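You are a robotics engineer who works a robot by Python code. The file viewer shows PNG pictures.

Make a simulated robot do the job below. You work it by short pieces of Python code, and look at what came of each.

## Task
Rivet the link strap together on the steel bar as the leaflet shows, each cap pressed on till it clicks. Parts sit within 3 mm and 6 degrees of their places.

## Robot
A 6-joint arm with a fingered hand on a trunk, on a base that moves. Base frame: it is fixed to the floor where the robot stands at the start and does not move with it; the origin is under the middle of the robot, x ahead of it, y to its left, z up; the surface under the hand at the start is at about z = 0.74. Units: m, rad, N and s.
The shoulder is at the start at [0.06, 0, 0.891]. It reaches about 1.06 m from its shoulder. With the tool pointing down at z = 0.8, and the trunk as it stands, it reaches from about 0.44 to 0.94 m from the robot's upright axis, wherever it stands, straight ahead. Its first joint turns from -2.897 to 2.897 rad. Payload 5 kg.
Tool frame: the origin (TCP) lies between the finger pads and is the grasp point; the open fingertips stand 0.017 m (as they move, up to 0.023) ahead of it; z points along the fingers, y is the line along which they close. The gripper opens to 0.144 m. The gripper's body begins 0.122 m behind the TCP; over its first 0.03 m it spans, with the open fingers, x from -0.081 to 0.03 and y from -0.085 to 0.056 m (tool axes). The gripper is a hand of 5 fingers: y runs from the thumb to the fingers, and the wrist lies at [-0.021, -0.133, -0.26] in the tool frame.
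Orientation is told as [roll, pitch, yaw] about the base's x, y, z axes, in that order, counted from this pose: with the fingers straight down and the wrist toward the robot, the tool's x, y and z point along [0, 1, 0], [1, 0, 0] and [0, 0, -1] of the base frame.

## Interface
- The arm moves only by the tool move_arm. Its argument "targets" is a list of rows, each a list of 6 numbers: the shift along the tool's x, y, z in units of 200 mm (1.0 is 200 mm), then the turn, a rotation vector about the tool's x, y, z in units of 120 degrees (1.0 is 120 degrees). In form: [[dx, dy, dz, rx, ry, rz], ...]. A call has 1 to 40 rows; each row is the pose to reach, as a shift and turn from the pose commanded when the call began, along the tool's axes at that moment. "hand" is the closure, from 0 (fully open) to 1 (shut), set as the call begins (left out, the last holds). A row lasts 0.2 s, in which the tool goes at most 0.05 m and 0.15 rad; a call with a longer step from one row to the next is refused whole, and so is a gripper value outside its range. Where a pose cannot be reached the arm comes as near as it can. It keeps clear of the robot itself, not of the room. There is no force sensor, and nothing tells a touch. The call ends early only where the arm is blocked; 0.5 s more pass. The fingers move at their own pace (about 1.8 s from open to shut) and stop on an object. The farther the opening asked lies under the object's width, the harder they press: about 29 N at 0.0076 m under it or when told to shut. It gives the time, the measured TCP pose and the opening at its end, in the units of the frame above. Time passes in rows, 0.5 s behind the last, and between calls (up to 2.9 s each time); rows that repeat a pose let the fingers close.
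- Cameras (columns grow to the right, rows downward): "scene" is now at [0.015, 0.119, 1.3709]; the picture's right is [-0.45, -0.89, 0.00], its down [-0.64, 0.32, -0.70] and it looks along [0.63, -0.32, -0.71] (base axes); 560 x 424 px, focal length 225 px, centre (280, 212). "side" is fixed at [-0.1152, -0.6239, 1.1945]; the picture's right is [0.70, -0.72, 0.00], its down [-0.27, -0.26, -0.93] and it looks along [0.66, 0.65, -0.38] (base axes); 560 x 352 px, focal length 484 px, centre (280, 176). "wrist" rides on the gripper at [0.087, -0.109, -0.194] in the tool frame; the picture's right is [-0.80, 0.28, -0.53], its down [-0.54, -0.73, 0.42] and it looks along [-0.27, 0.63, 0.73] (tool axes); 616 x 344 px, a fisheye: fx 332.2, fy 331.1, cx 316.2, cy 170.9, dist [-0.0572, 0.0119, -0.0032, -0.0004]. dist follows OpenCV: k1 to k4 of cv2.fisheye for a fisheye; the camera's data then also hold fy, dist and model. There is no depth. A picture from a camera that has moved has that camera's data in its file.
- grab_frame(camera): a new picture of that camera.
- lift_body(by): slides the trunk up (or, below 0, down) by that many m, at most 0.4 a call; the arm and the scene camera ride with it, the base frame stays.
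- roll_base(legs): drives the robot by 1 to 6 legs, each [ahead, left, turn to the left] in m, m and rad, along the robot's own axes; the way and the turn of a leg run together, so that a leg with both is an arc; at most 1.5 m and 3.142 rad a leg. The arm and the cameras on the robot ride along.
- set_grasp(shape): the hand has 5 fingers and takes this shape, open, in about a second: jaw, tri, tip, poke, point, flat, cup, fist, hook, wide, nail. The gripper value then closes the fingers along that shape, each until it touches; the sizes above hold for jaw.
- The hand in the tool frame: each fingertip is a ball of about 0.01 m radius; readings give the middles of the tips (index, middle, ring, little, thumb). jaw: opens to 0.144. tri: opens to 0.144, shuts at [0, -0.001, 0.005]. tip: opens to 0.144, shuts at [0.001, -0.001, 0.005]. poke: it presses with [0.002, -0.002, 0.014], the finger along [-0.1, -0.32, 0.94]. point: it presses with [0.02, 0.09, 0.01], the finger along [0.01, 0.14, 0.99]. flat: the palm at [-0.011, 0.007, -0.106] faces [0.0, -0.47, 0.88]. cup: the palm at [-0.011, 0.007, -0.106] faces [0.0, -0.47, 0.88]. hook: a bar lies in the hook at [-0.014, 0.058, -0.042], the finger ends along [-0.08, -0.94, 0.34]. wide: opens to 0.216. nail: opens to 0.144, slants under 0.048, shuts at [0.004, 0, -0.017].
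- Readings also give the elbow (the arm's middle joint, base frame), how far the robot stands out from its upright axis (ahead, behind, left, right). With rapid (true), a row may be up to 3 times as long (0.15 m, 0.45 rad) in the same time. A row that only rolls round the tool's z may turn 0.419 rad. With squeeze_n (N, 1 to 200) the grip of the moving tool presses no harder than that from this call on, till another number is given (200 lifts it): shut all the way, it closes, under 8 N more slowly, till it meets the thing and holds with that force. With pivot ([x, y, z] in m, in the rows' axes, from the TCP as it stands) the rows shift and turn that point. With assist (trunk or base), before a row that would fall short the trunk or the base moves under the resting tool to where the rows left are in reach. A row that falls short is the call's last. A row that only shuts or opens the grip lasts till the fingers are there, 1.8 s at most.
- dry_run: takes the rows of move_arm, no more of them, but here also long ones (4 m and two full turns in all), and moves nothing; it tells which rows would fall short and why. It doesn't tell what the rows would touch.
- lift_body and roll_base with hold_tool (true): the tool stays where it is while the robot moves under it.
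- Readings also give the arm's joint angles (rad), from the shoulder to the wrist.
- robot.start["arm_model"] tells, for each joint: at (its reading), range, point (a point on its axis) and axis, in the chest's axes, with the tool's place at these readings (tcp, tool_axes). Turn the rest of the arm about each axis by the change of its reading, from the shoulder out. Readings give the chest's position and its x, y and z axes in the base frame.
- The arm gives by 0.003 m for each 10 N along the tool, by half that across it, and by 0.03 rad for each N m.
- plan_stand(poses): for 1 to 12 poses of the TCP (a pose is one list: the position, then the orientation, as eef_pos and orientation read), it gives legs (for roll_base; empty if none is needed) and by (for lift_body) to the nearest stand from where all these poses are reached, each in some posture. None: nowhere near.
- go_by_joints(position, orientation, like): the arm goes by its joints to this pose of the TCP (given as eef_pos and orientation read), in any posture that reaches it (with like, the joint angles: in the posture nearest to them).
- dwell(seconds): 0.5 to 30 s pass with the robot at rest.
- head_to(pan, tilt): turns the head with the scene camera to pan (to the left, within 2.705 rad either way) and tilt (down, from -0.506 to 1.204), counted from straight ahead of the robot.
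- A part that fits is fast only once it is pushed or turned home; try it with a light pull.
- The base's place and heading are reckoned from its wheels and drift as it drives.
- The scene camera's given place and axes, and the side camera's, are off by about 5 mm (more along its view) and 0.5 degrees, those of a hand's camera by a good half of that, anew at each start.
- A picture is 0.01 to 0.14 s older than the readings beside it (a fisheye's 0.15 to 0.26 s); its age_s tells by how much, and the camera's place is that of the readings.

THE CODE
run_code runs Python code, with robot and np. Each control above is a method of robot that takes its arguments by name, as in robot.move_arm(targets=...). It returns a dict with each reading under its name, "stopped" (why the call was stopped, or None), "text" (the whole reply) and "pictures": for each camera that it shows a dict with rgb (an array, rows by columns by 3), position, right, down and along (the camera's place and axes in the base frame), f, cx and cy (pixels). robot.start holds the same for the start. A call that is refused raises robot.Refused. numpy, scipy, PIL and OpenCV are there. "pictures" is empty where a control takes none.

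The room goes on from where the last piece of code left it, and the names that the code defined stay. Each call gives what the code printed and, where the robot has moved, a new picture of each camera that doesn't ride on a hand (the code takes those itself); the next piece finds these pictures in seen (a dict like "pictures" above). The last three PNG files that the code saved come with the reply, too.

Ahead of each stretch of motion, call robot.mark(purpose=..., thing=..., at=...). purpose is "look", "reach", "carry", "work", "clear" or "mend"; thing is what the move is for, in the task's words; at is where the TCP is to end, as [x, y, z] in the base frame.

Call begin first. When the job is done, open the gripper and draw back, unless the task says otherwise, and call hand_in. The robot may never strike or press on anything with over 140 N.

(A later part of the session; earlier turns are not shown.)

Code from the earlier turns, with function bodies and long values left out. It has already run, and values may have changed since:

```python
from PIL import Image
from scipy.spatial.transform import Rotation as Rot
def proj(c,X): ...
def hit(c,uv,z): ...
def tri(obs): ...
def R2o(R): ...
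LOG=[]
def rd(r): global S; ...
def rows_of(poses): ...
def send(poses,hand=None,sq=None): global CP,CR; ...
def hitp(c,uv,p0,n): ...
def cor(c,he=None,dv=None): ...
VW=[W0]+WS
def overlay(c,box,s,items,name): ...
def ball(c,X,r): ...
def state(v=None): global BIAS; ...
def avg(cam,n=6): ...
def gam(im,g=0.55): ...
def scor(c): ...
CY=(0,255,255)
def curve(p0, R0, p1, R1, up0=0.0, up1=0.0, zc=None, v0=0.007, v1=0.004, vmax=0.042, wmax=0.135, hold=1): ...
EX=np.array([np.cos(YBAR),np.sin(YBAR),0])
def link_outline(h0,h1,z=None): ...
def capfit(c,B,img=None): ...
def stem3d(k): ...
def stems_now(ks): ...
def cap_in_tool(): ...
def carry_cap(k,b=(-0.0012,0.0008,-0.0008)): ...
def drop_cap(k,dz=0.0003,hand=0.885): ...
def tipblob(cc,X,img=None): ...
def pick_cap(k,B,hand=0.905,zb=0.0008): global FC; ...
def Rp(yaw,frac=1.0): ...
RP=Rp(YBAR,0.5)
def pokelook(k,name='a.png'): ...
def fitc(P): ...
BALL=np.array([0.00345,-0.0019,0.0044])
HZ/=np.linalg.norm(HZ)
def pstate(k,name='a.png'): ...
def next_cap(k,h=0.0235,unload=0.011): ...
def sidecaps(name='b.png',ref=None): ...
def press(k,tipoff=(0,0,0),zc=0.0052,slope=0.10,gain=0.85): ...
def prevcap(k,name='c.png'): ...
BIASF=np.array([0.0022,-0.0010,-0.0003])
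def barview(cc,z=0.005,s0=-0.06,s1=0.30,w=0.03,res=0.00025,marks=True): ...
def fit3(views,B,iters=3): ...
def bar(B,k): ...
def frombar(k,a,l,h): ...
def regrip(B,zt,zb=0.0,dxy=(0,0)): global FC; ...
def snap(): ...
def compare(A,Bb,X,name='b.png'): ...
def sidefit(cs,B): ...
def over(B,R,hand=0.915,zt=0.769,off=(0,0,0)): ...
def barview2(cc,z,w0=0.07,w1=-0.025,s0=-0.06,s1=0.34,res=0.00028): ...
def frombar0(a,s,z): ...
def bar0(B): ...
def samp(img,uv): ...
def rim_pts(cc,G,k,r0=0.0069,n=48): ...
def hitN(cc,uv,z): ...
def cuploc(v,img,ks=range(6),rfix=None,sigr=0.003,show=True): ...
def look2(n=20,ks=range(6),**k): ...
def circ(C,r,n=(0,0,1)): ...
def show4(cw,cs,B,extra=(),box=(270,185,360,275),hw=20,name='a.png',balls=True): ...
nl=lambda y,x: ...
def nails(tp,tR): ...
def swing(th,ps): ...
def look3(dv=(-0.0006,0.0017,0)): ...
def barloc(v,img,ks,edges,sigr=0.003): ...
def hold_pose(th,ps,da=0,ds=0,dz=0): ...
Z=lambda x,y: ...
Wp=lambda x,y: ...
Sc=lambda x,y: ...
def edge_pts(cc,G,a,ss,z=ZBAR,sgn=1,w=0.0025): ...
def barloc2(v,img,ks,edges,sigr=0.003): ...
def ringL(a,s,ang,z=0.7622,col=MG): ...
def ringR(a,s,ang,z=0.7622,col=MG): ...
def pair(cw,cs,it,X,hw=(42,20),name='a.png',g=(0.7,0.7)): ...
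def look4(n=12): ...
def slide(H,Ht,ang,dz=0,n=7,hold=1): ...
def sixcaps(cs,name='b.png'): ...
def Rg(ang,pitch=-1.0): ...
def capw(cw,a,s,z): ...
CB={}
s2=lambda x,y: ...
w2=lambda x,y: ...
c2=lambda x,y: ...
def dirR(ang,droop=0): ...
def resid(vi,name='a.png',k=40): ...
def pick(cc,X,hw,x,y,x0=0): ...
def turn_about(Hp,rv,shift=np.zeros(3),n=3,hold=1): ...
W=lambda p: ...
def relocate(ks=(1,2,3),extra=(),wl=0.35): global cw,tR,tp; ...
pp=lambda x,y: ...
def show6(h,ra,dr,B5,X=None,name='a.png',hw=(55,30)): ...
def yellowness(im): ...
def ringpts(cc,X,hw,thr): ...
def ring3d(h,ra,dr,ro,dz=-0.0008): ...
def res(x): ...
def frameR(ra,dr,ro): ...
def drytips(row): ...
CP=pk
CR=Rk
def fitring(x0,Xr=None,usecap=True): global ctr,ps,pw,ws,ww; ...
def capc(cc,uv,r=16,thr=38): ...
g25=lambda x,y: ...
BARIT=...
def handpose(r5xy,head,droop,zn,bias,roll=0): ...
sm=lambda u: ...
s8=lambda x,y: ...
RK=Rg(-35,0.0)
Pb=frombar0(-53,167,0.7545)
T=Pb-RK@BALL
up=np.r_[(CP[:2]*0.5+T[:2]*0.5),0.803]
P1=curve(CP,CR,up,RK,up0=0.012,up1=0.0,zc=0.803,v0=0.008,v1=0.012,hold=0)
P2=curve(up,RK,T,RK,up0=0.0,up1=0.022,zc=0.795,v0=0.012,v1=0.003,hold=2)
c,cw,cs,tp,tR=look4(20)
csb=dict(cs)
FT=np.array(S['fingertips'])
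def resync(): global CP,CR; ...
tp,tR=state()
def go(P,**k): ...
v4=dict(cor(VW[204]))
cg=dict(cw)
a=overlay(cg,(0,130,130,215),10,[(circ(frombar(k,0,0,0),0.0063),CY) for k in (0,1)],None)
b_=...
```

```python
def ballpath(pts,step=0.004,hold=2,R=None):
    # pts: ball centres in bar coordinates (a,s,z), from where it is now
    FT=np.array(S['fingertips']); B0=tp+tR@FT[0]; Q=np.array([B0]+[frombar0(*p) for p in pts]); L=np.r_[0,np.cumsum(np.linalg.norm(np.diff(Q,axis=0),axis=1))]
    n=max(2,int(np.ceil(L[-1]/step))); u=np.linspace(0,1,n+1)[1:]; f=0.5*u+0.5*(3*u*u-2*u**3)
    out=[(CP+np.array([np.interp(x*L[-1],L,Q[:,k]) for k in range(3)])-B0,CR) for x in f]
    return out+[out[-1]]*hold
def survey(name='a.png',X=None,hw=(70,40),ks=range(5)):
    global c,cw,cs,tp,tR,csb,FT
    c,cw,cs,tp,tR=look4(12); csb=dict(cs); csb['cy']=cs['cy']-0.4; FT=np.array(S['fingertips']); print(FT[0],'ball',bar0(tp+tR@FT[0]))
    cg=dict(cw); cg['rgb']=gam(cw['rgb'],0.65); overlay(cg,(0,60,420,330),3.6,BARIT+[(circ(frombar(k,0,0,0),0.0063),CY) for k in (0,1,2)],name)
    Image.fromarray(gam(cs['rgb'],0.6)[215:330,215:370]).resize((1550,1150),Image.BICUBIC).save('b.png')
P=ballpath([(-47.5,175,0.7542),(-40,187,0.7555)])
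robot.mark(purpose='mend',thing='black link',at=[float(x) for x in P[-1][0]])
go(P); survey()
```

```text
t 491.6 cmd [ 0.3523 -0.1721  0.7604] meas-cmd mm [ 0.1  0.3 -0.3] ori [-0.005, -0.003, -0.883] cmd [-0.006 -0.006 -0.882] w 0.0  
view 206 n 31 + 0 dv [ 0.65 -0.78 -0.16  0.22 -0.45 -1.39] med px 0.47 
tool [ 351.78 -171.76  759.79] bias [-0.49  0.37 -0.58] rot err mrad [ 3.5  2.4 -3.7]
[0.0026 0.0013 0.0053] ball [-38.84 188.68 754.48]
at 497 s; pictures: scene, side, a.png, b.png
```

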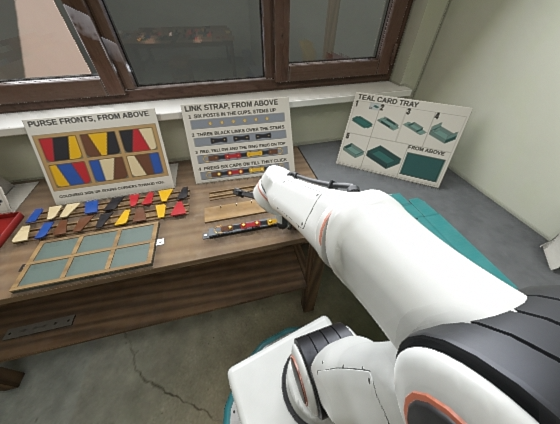

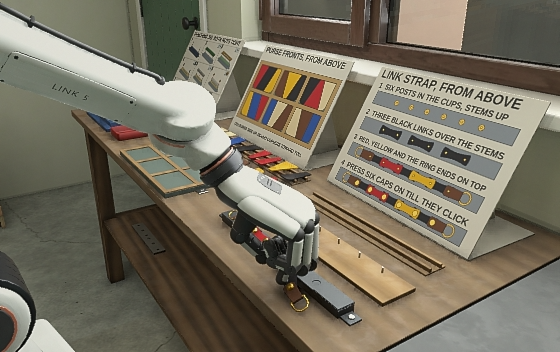

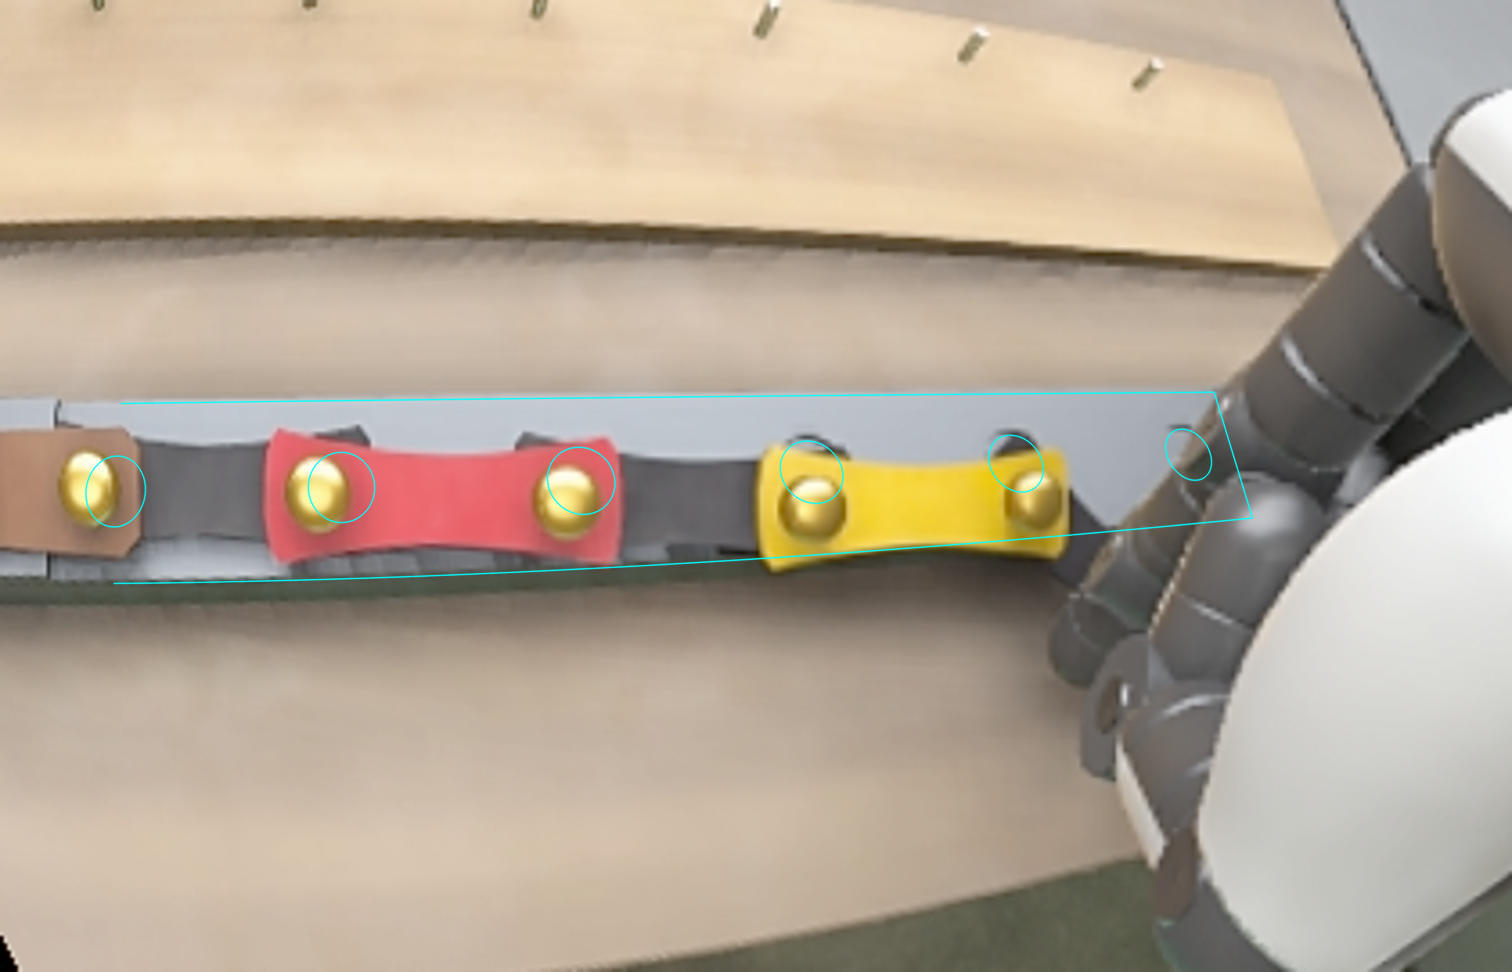

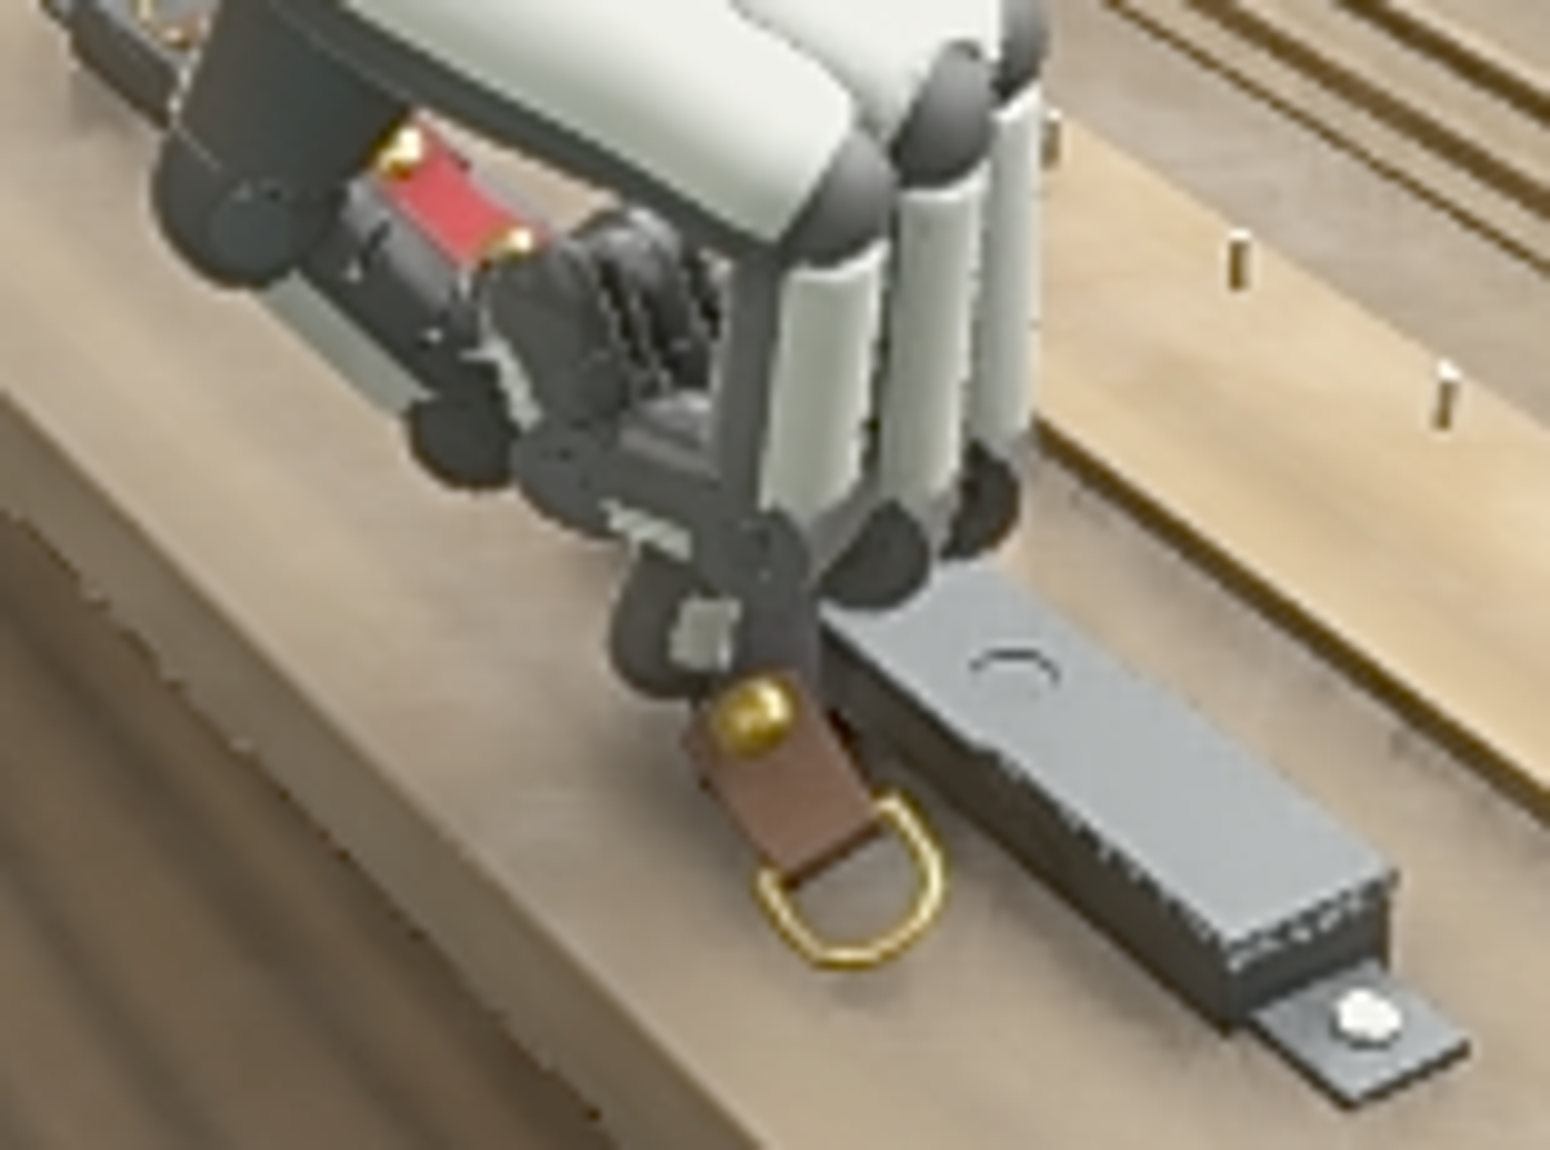

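```python
g36=lambda x,y:np.array([(x+0.5)/3.6-0.5,60+(y+0.5)/3.6-0.5]); s10=lambda x,y:np.array([215+(x+0.5)/10-0.5,215+(y+0.5)/10-0.5])
def capsat(qs,zs):
    for k,(q,z) in enumerate(zip(qs,zs)):
        if q is None: continue
        B=hit(cw,g36(*q),z+0.002)-[0,0,0.002]
        for i in range(3): B,n,e=capfit(cw,B)
        print(k+1,bar0(B),n,e); CB[k]=B
capsat([(90,489),(317,494),(566,501),(812,507),(1034,495)],[0.7627,0.7627,0.7632,0.7635,0.763])
for z in (0.752,0.755,0.758):
    X=hit(csb,s10(752,717),z+0.002)-[0,0,0.002]; print('r6',bar0(X),np.linalg.norm(X-CB[4]))
for z in (0.744,0.748,0.752): print('ring tip',bar0(hit(csb,s10(893,948),z)))
```

```text
1 [ -2.9   -3.34 762.7 ] 34 0.48
2 [ -4.42  40.98 762.7 ] 40 0.27
3 [ -7.19  85.2  763.2 ] 40 0.37
4 [-10.35 129.88 763.5 ] 39 0.38
5 [-11.06 176.08 763.  ] 33 0.49
r6 [-38.78 210.62 752.  ] 0.04562855069251058
r6 [-41.19 214.14 755.  ] 0.04919690925553238
r6 [-43.6  217.66 758.  ] 0.05303945103654125
ring tip [-45.54 258.02 744.  ]
ring tip [-48.62 262.19 748.  ]
ring tip [-51.71 266.37 752.  ]
at 497 s; pictures: none, as the robot has not moved
```

```python
P=ballpath([(-29.0,195.0,0.7565)],step=0.003)
go(P); survey()
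```

```text
t 500.7 cmd [ 0.3604 -0.1805  0.7624] meas-cmd mm [ 0.8 -0.3  0.9] ori [-0.005, -0.003, -0.883] cmd [-0.006 -0.006 -0.882] w 0.0  
view 207 n 35 + 0 dv [ 0.87  1.03 -0.7   1.39 -0.15  0.02] med px 0.37 
tool [ 360.09 -181.4   762.34] bias [-0.34 -0.89 -0.06] rot err mrad [ 5.8  0.7 -1.2]
[ 0.0035 -0.0004  0.0046] ball [-29.36 194.42 757.73]
at 506 s; pictures: scene, side, a.png, b.png
```

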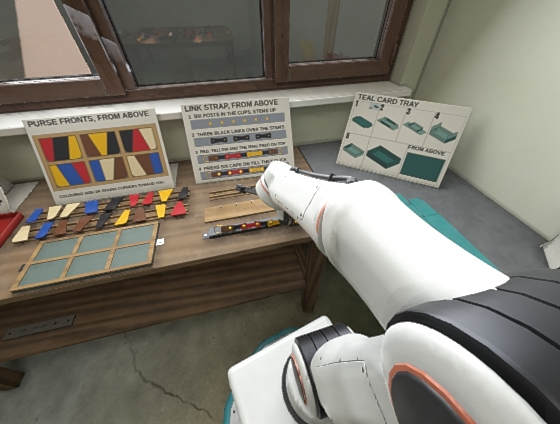

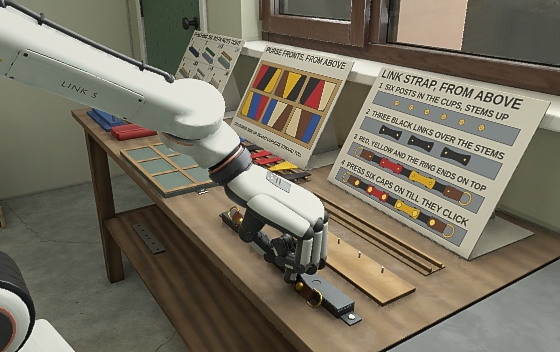

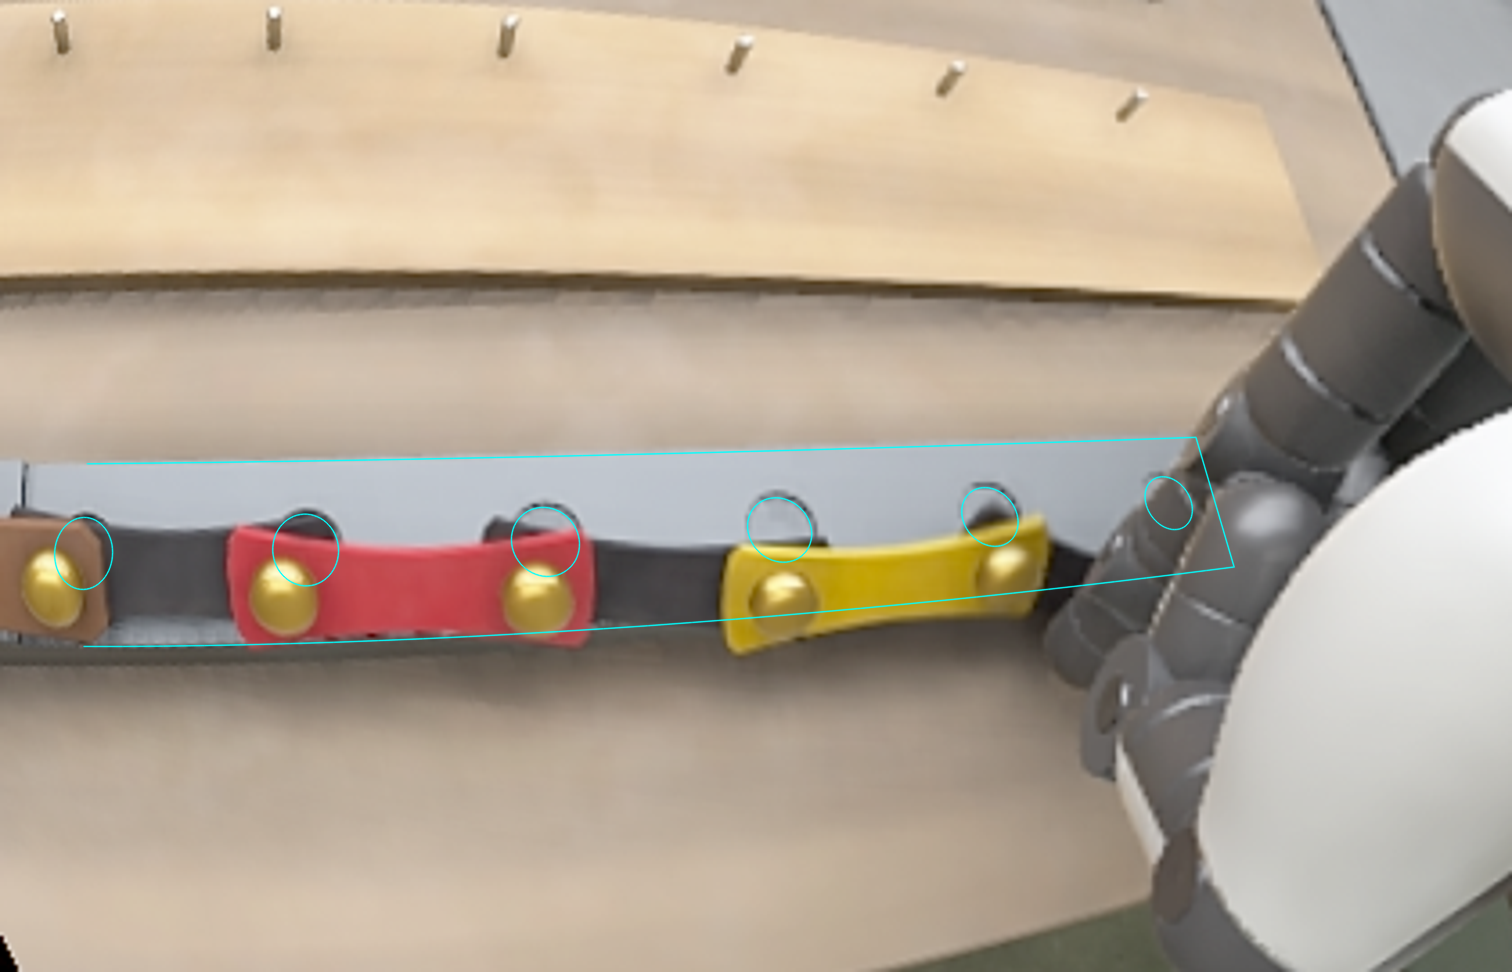

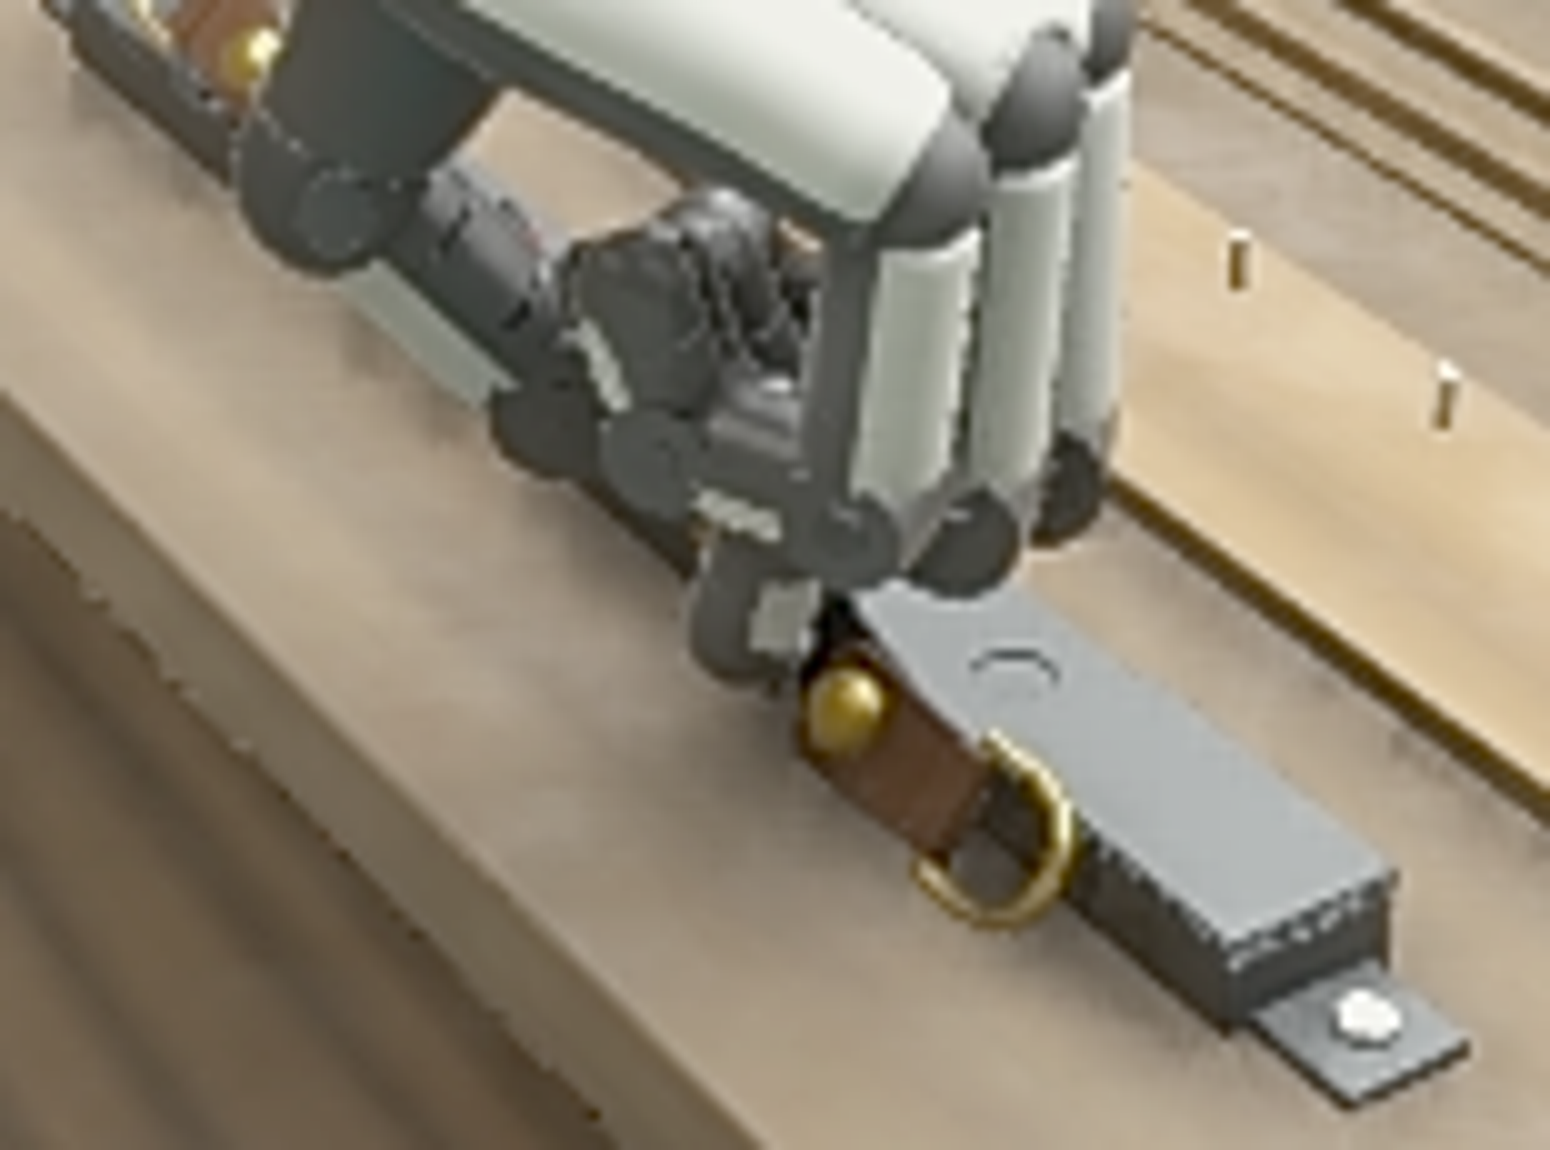

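```python
capsat([(52,589),(284,598),(538,599),(783,604),(1010,573)],[0.763,0.7635,0.7635,0.762,0.762])
X,e=tri([(cw,g36(52,589)),(csb,s10(255,55))]); print('cap1',bar0(X),e)
for z in (0.750,0.753,0.756): print('cap6 mid',bar0(hit(csb,s10(845,710),z)))
for z in (0.757,0.759): print('ring far corner',bar0(hit(csb,s10(988,738),z)))
for z in (0.7425,0.745,0.748): print('ring near corner',bar0(hit(csb,s10(917,866),z)))
sc=avg('scene',20); u=proj(sc,frombar0(-15,100,0.757)).astype(int); Image.fromarray(gam(sc['rgb'],0.7)[u[1]-25:u[1]+25,u[0]-50:u[0]+50]).resize((1400,700),Image.BICUBIC).save('a.png')
cw['rgb']=avg('wrist',12)['rgb']; cg=dict(cw); cg['rgb']=gam(cw['rgb'],0.5); overlay(cg,(190,180,340,270),10,[],'b.png')
print(S['t'])
```

```text
1 [ -8.94  -3.4  763.  ] 34 0.26
2 [-11.04  41.61 763.5 ] 39 0.42
3 [-13.45  86.09 763.5 ] 39 0.37
4 [-16.46 130.15 762.  ] 35 0.5
5 [-15.56 175.76 762.  ] 33 0.72
cap1 [ -9.85  -2.47 767.83] [array([-0.01,  0.02]), array([ 0.01, -0.  ])]
cap6 mid [-22.25 212.26 750.  ]
cap6 mid [-24.75 215.74 753.  ]
cap6 mid [-27.26 219.22 756.  ]
ring far corner [-13.86 238.17 757.  ]
ring far corner [-15.6  240.41 759.  ]
ring near corner [-29.9  242.43 742.5 ]
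ring near corner [-31.91 245.12 745.  ]
ring near corner [-34.32 248.35 748.  ]
500.7
at 510 s; pictures: a.png, b.png
```

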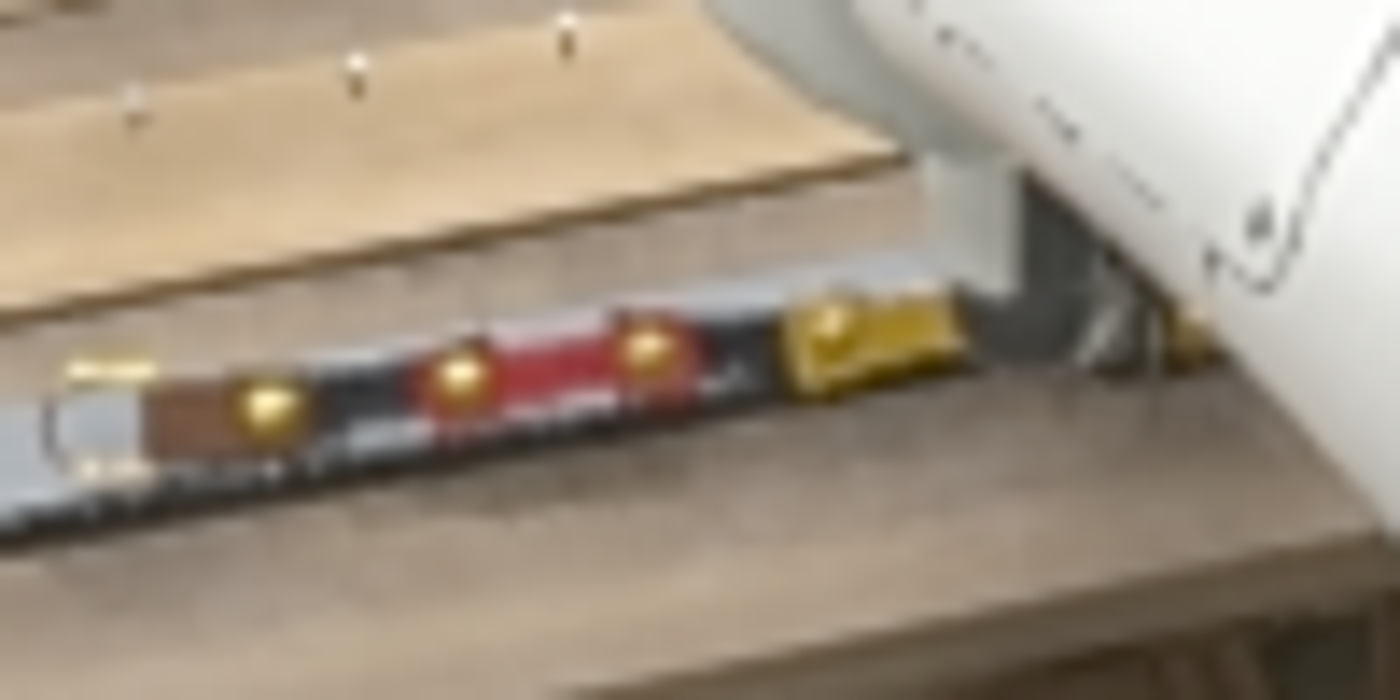

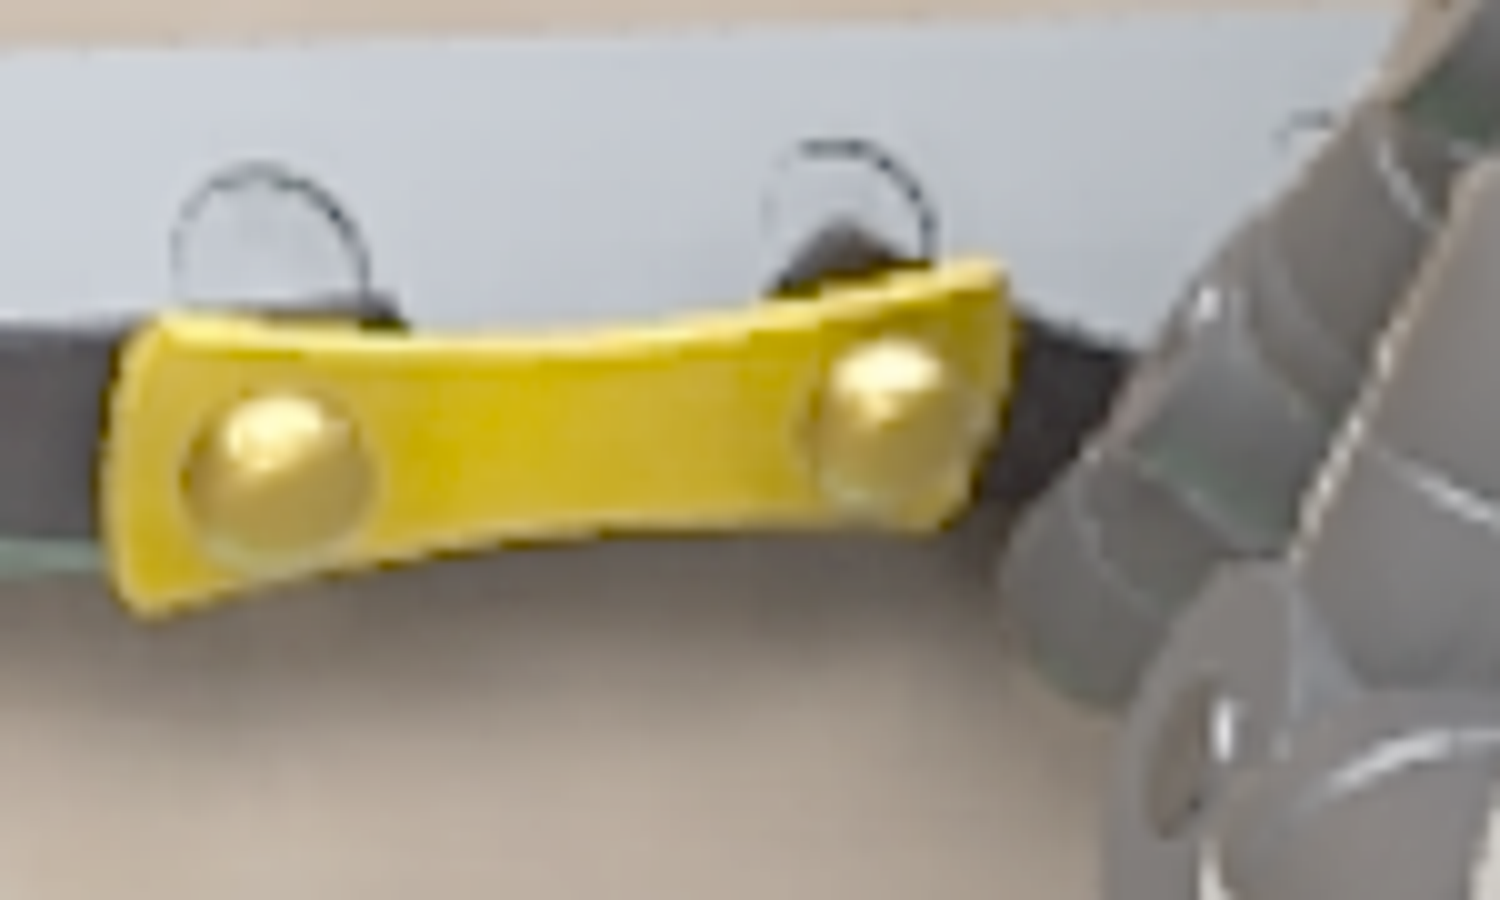

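```python
P=ballpath([(-37.0,190.5,0.7572)],step=0.0016,hold=2)
go(P); survey()
```

```text
t 511.5 cmd [ 0.3539 -0.175   0.7619] meas-cmd mm [-0.6  0.6  0.2] ori [-0.005, -0.003, -0.883] cmd [-0.006 -0.006 -0.882] w 0.0  
view 208 n 23 + 0 dv [-0.6  -0.08 -1.29  0.65  0.61 -0.3 ] med px 0.35 
tool [ 353.12 -175.08  761.58] bias [-0.74 -0.11 -0.29] rot err mrad [ 3.4  0.6 -1.3]
[0.0037 0.0007 0.004 ] ball [-36.58 190.36 757.56]
at 512 s; pictures: scene, side, a.png, b.png
```

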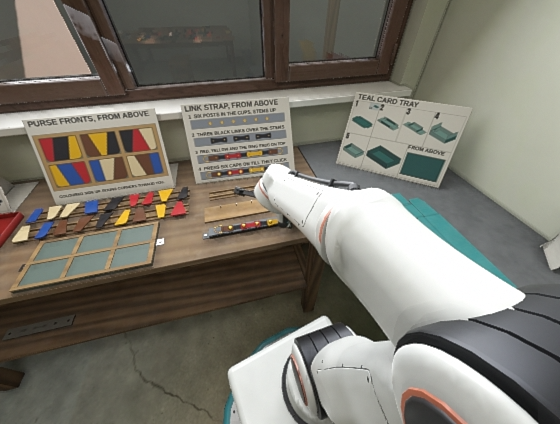

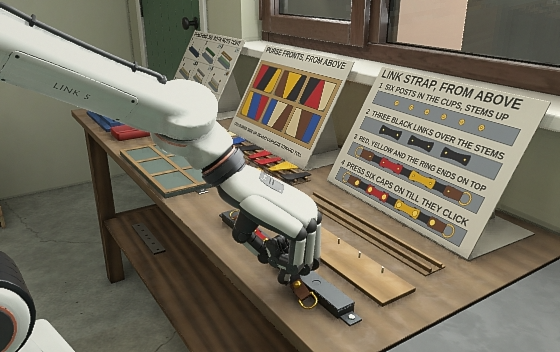

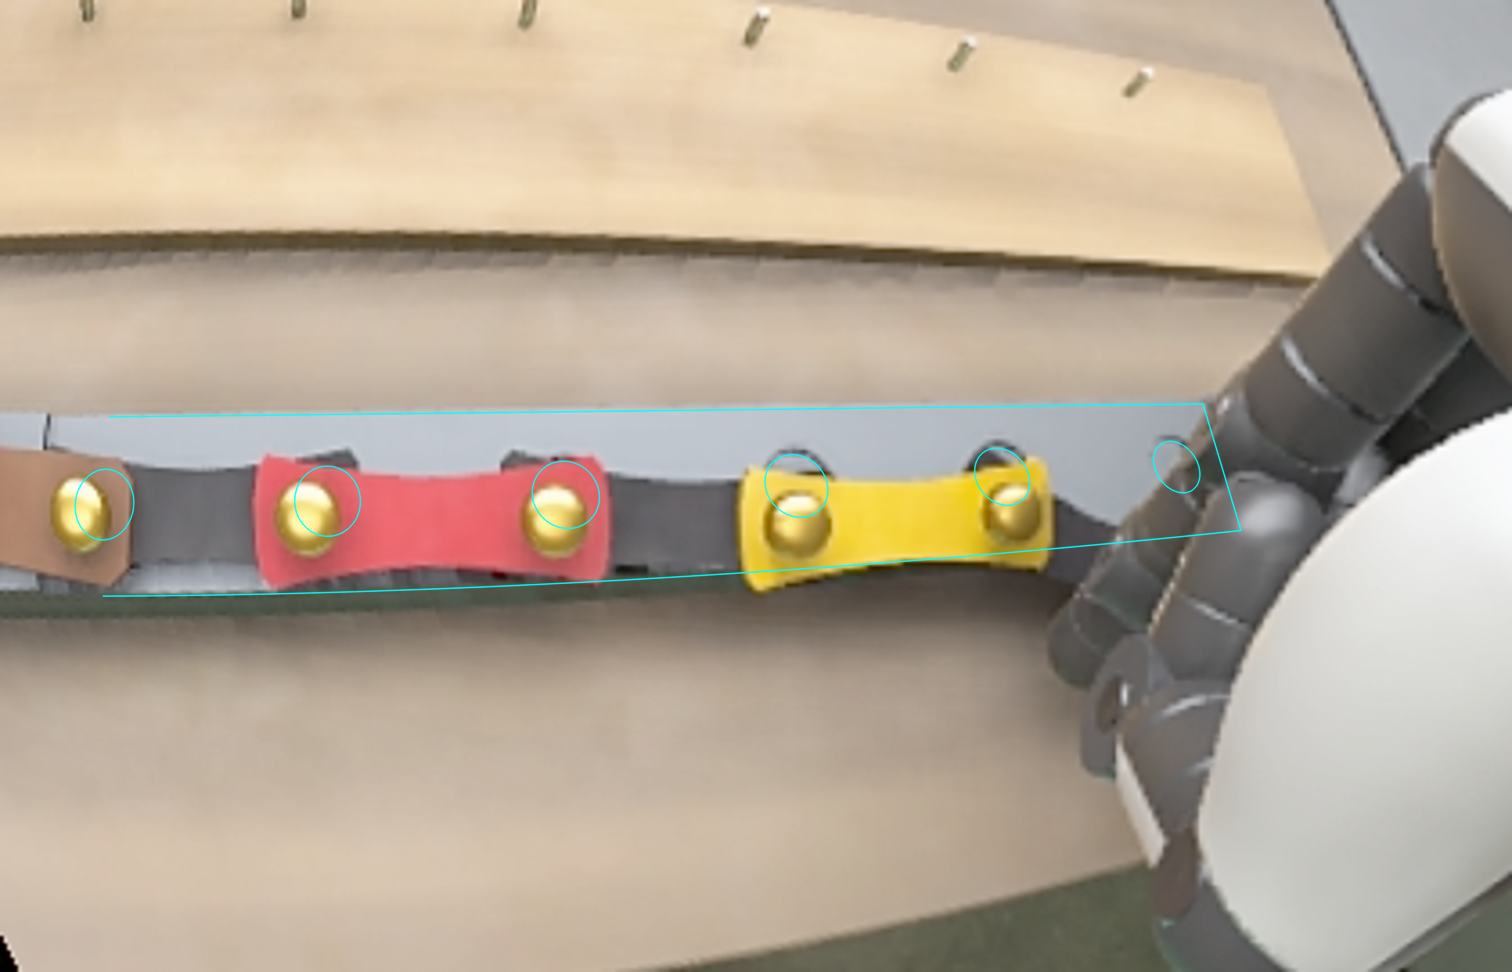

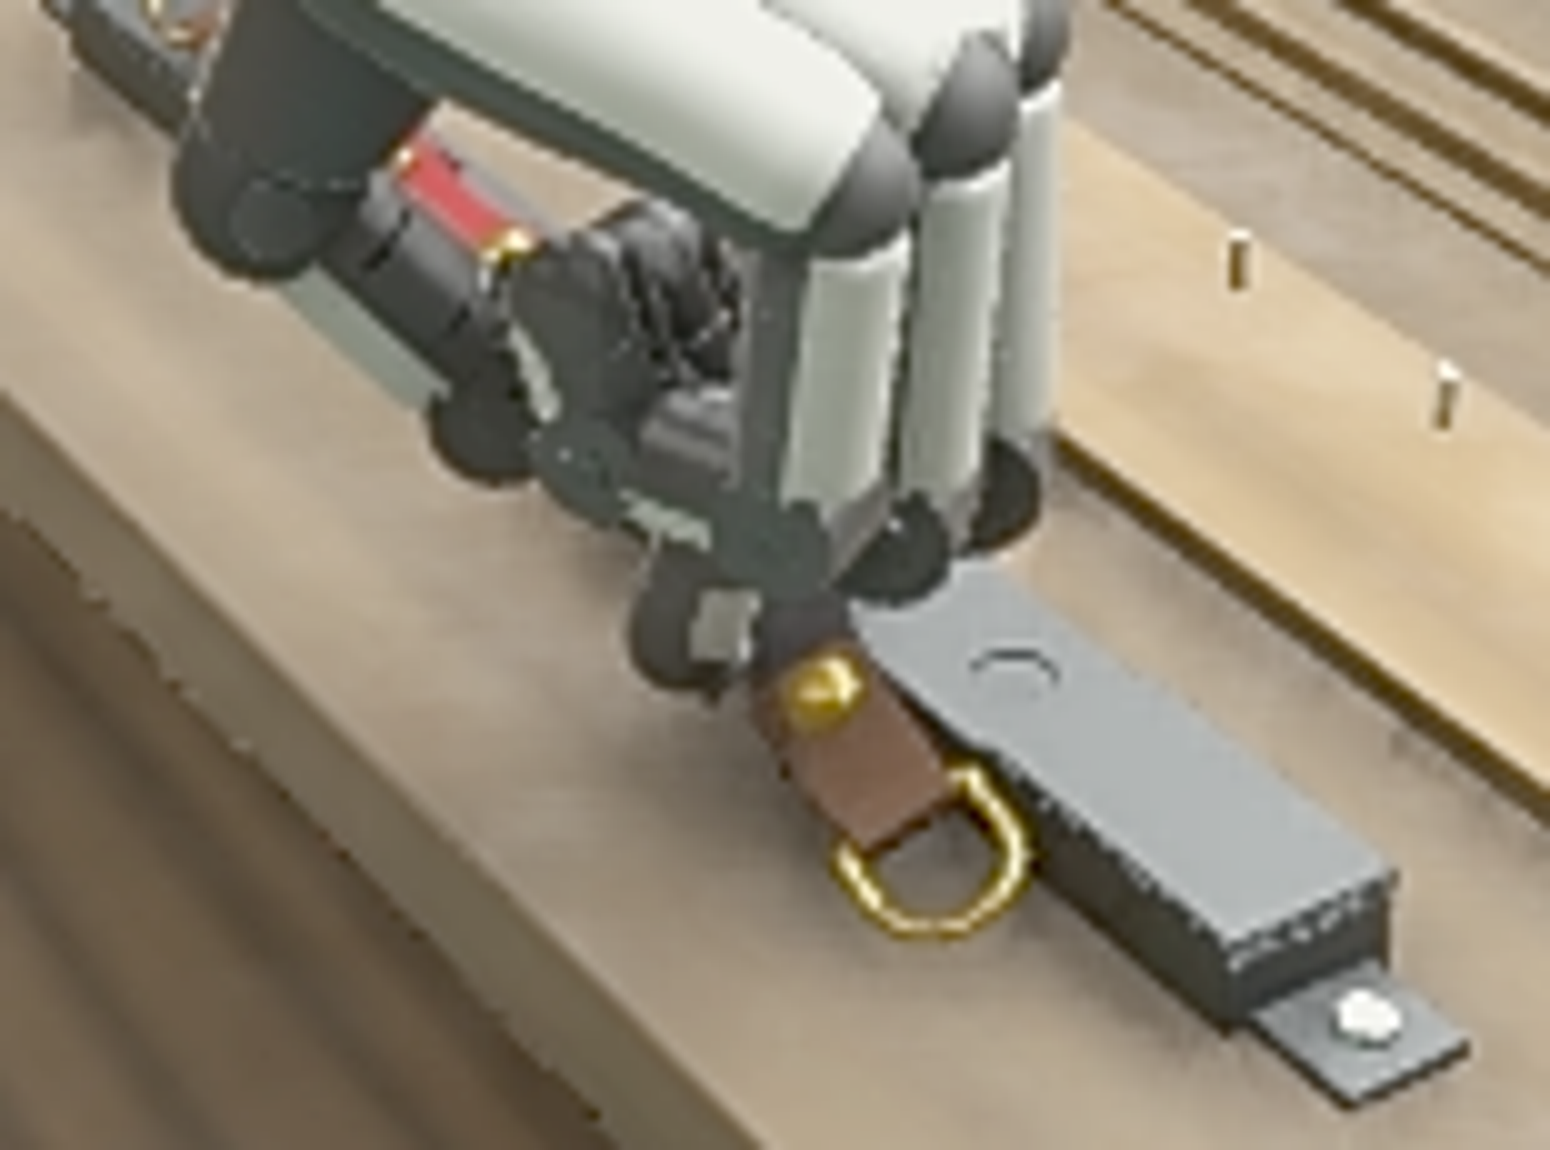

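```python
capsat([(80,514),(308,518),(555,521),(798,524),(1013,512)],[0.7627,0.7627,0.763,0.7633,0.7625])
X,e=tri([(cw,g36(555,521)),(csb,s10(505,252))]); print('cap3',bar0(X),e)
for z in (0.754,0.756,0.758):
    X=hit(csb,s10(824,688),z+0.002)-[0,0,0.002]; print('r6',bar0(X),np.linalg.norm(X-CB[4]))
for z in (0.748,0.751,0.754,0.757): print(z,'ring tip',bar0(hit(csb,s10(985,918),z)),'far corner',bar0(hit(csb,s10(965,773),z)),'near corner',bar0(hit(csb,s10(843,853),z)))
cw['rgb']=avg('wrist',20)['rgb']; cg=dict(cw); cg['rgb']=gam(cw['rgb'],0.5); overlay(cg,(190,160,340,260),10,[],'a.png')
```

```text
1 [ -4.98  -2.54 762.7 ] 36 0.39
2 [ -6.15  41.72 762.7 ] 40 0.38
3 [ -7.98  86.   763.  ] 39 0.26
4 [-10.38 130.12 763.3 ] 40 0.36
5 [-10.63 174.73 762.5 ] 34 0.43
cap3 [ -8.14  85.98 766.67] [array([ 0.15, -0.65]), array([-0.21,  0.1 ])]
r6 [-26.66 212.68 754.  ] 0.04206647023454187
r6 [-28.33 215.03 756.  ] 0.04449609210408636
r6 [-30.01 217.38 758.  ] 0.04706218448391311
0.748 ring tip [-33.14 263.85 748.  ] far corner [-14.49 233.5  748.  ] near corner [-41.83 239.75 748.  ]
0.751 ring tip [-35.56 266.97 751.  ] far corner [-17.03 236.82 751.  ] near corner [-44.19 243.03 751.  ]
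0.754 ring tip [-37.98 270.09 754.  ] far corner [-19.57 240.14 754.  ] near corner [-46.55 246.32 754.  ]
0.757 ring tip [-40.39 273.21 757.  ] far corner [-22.11 243.47 757.  ] near corner [-48.91 249.6  757.  ]
at 512 s; pictures: a.png
```

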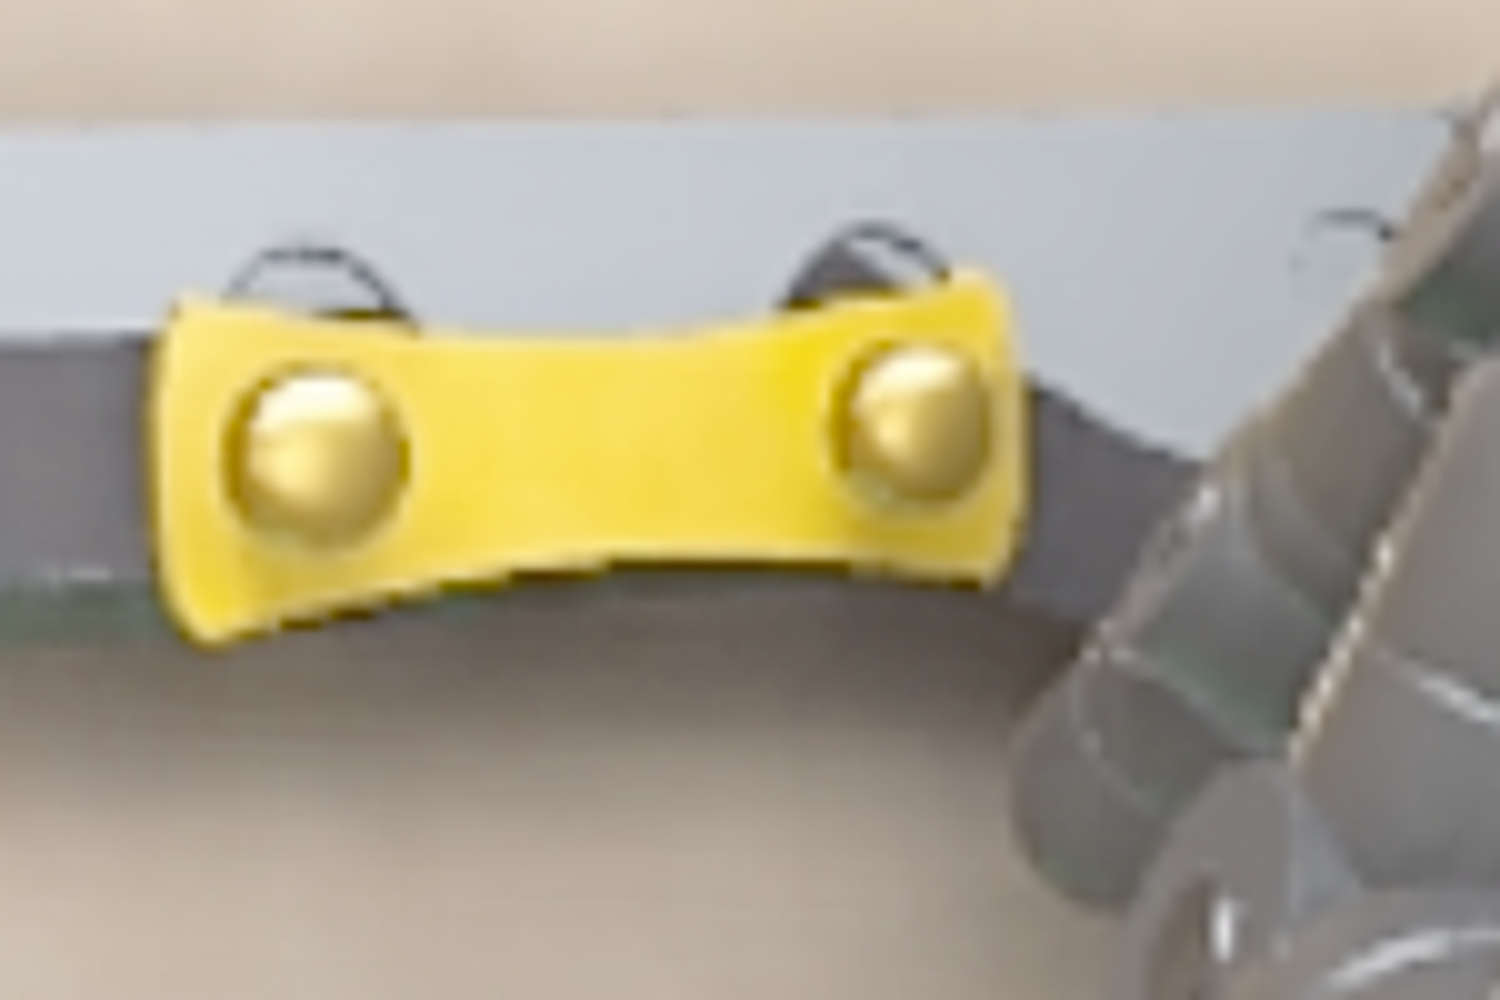

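```python
FT=np.array(S['fingertips'])
for dx in (-0.004,0,0.004):
    X=hitp(csb,s10(712,697),tp+tR@(FT[0]+[dx,0,0]),tR[:,0]); print(dx,np.round((tR.T@(X-tp)-FT[0])*1000,1))
RK=Rg(-3,0.0); b=tp-CP; BP=np.array([0.0035,0.0,0.0044])
Bn=tp+tR@BP; Bt=frombar0(-32.5,168.5,0.7690); Bm=frombar0(-42,180,0.7645)
rv=Rot.from_matrix(CR.T@RK).as_rotvec(); P=[]
for u in (0.12,0.32,0.54,0.76,0.93,1,1,1):
    B=(1-u)**2*Bn+2*u*(1-u)*Bm+u*u*Bt; R=CR@Rot.from_rotvec(rv*u).as_matrix(); P.append((B-R@BP-b,R))
robot.mark(purpose='mend',thing='yellow link',at=[float(x) for x in P[-1][0]])
if go(P): survey()
```

```text
-0.004 [-4.   3.5  9.6]
0 [ 0.   3.2 12.4]
0.004 [ 4.   2.9 15.1]
t 513.2 cmd [ 0.3651 -0.1562  0.7737] meas-cmd mm [-1.7 -0.2  0.9] ori [-0.002, -0.001, -0.283] cmd [ 0.    0.   -0.28] w 0.0  
view 209 n 159 + 0 dv [ 0.64  0.37 -1.37 -2.65  1.82  1.58] med px 0.1 
tool [ 362.71 -156.07  773.26] bias [-2.38  0.1  -0.43] rot err mrad [-2.9  3.4 -0.6]
[0.0037 0.0007 0.004 ] ball [-33.44 168.51 769.25]
at 513 s; pictures: scene, side, a.png, b.png
```

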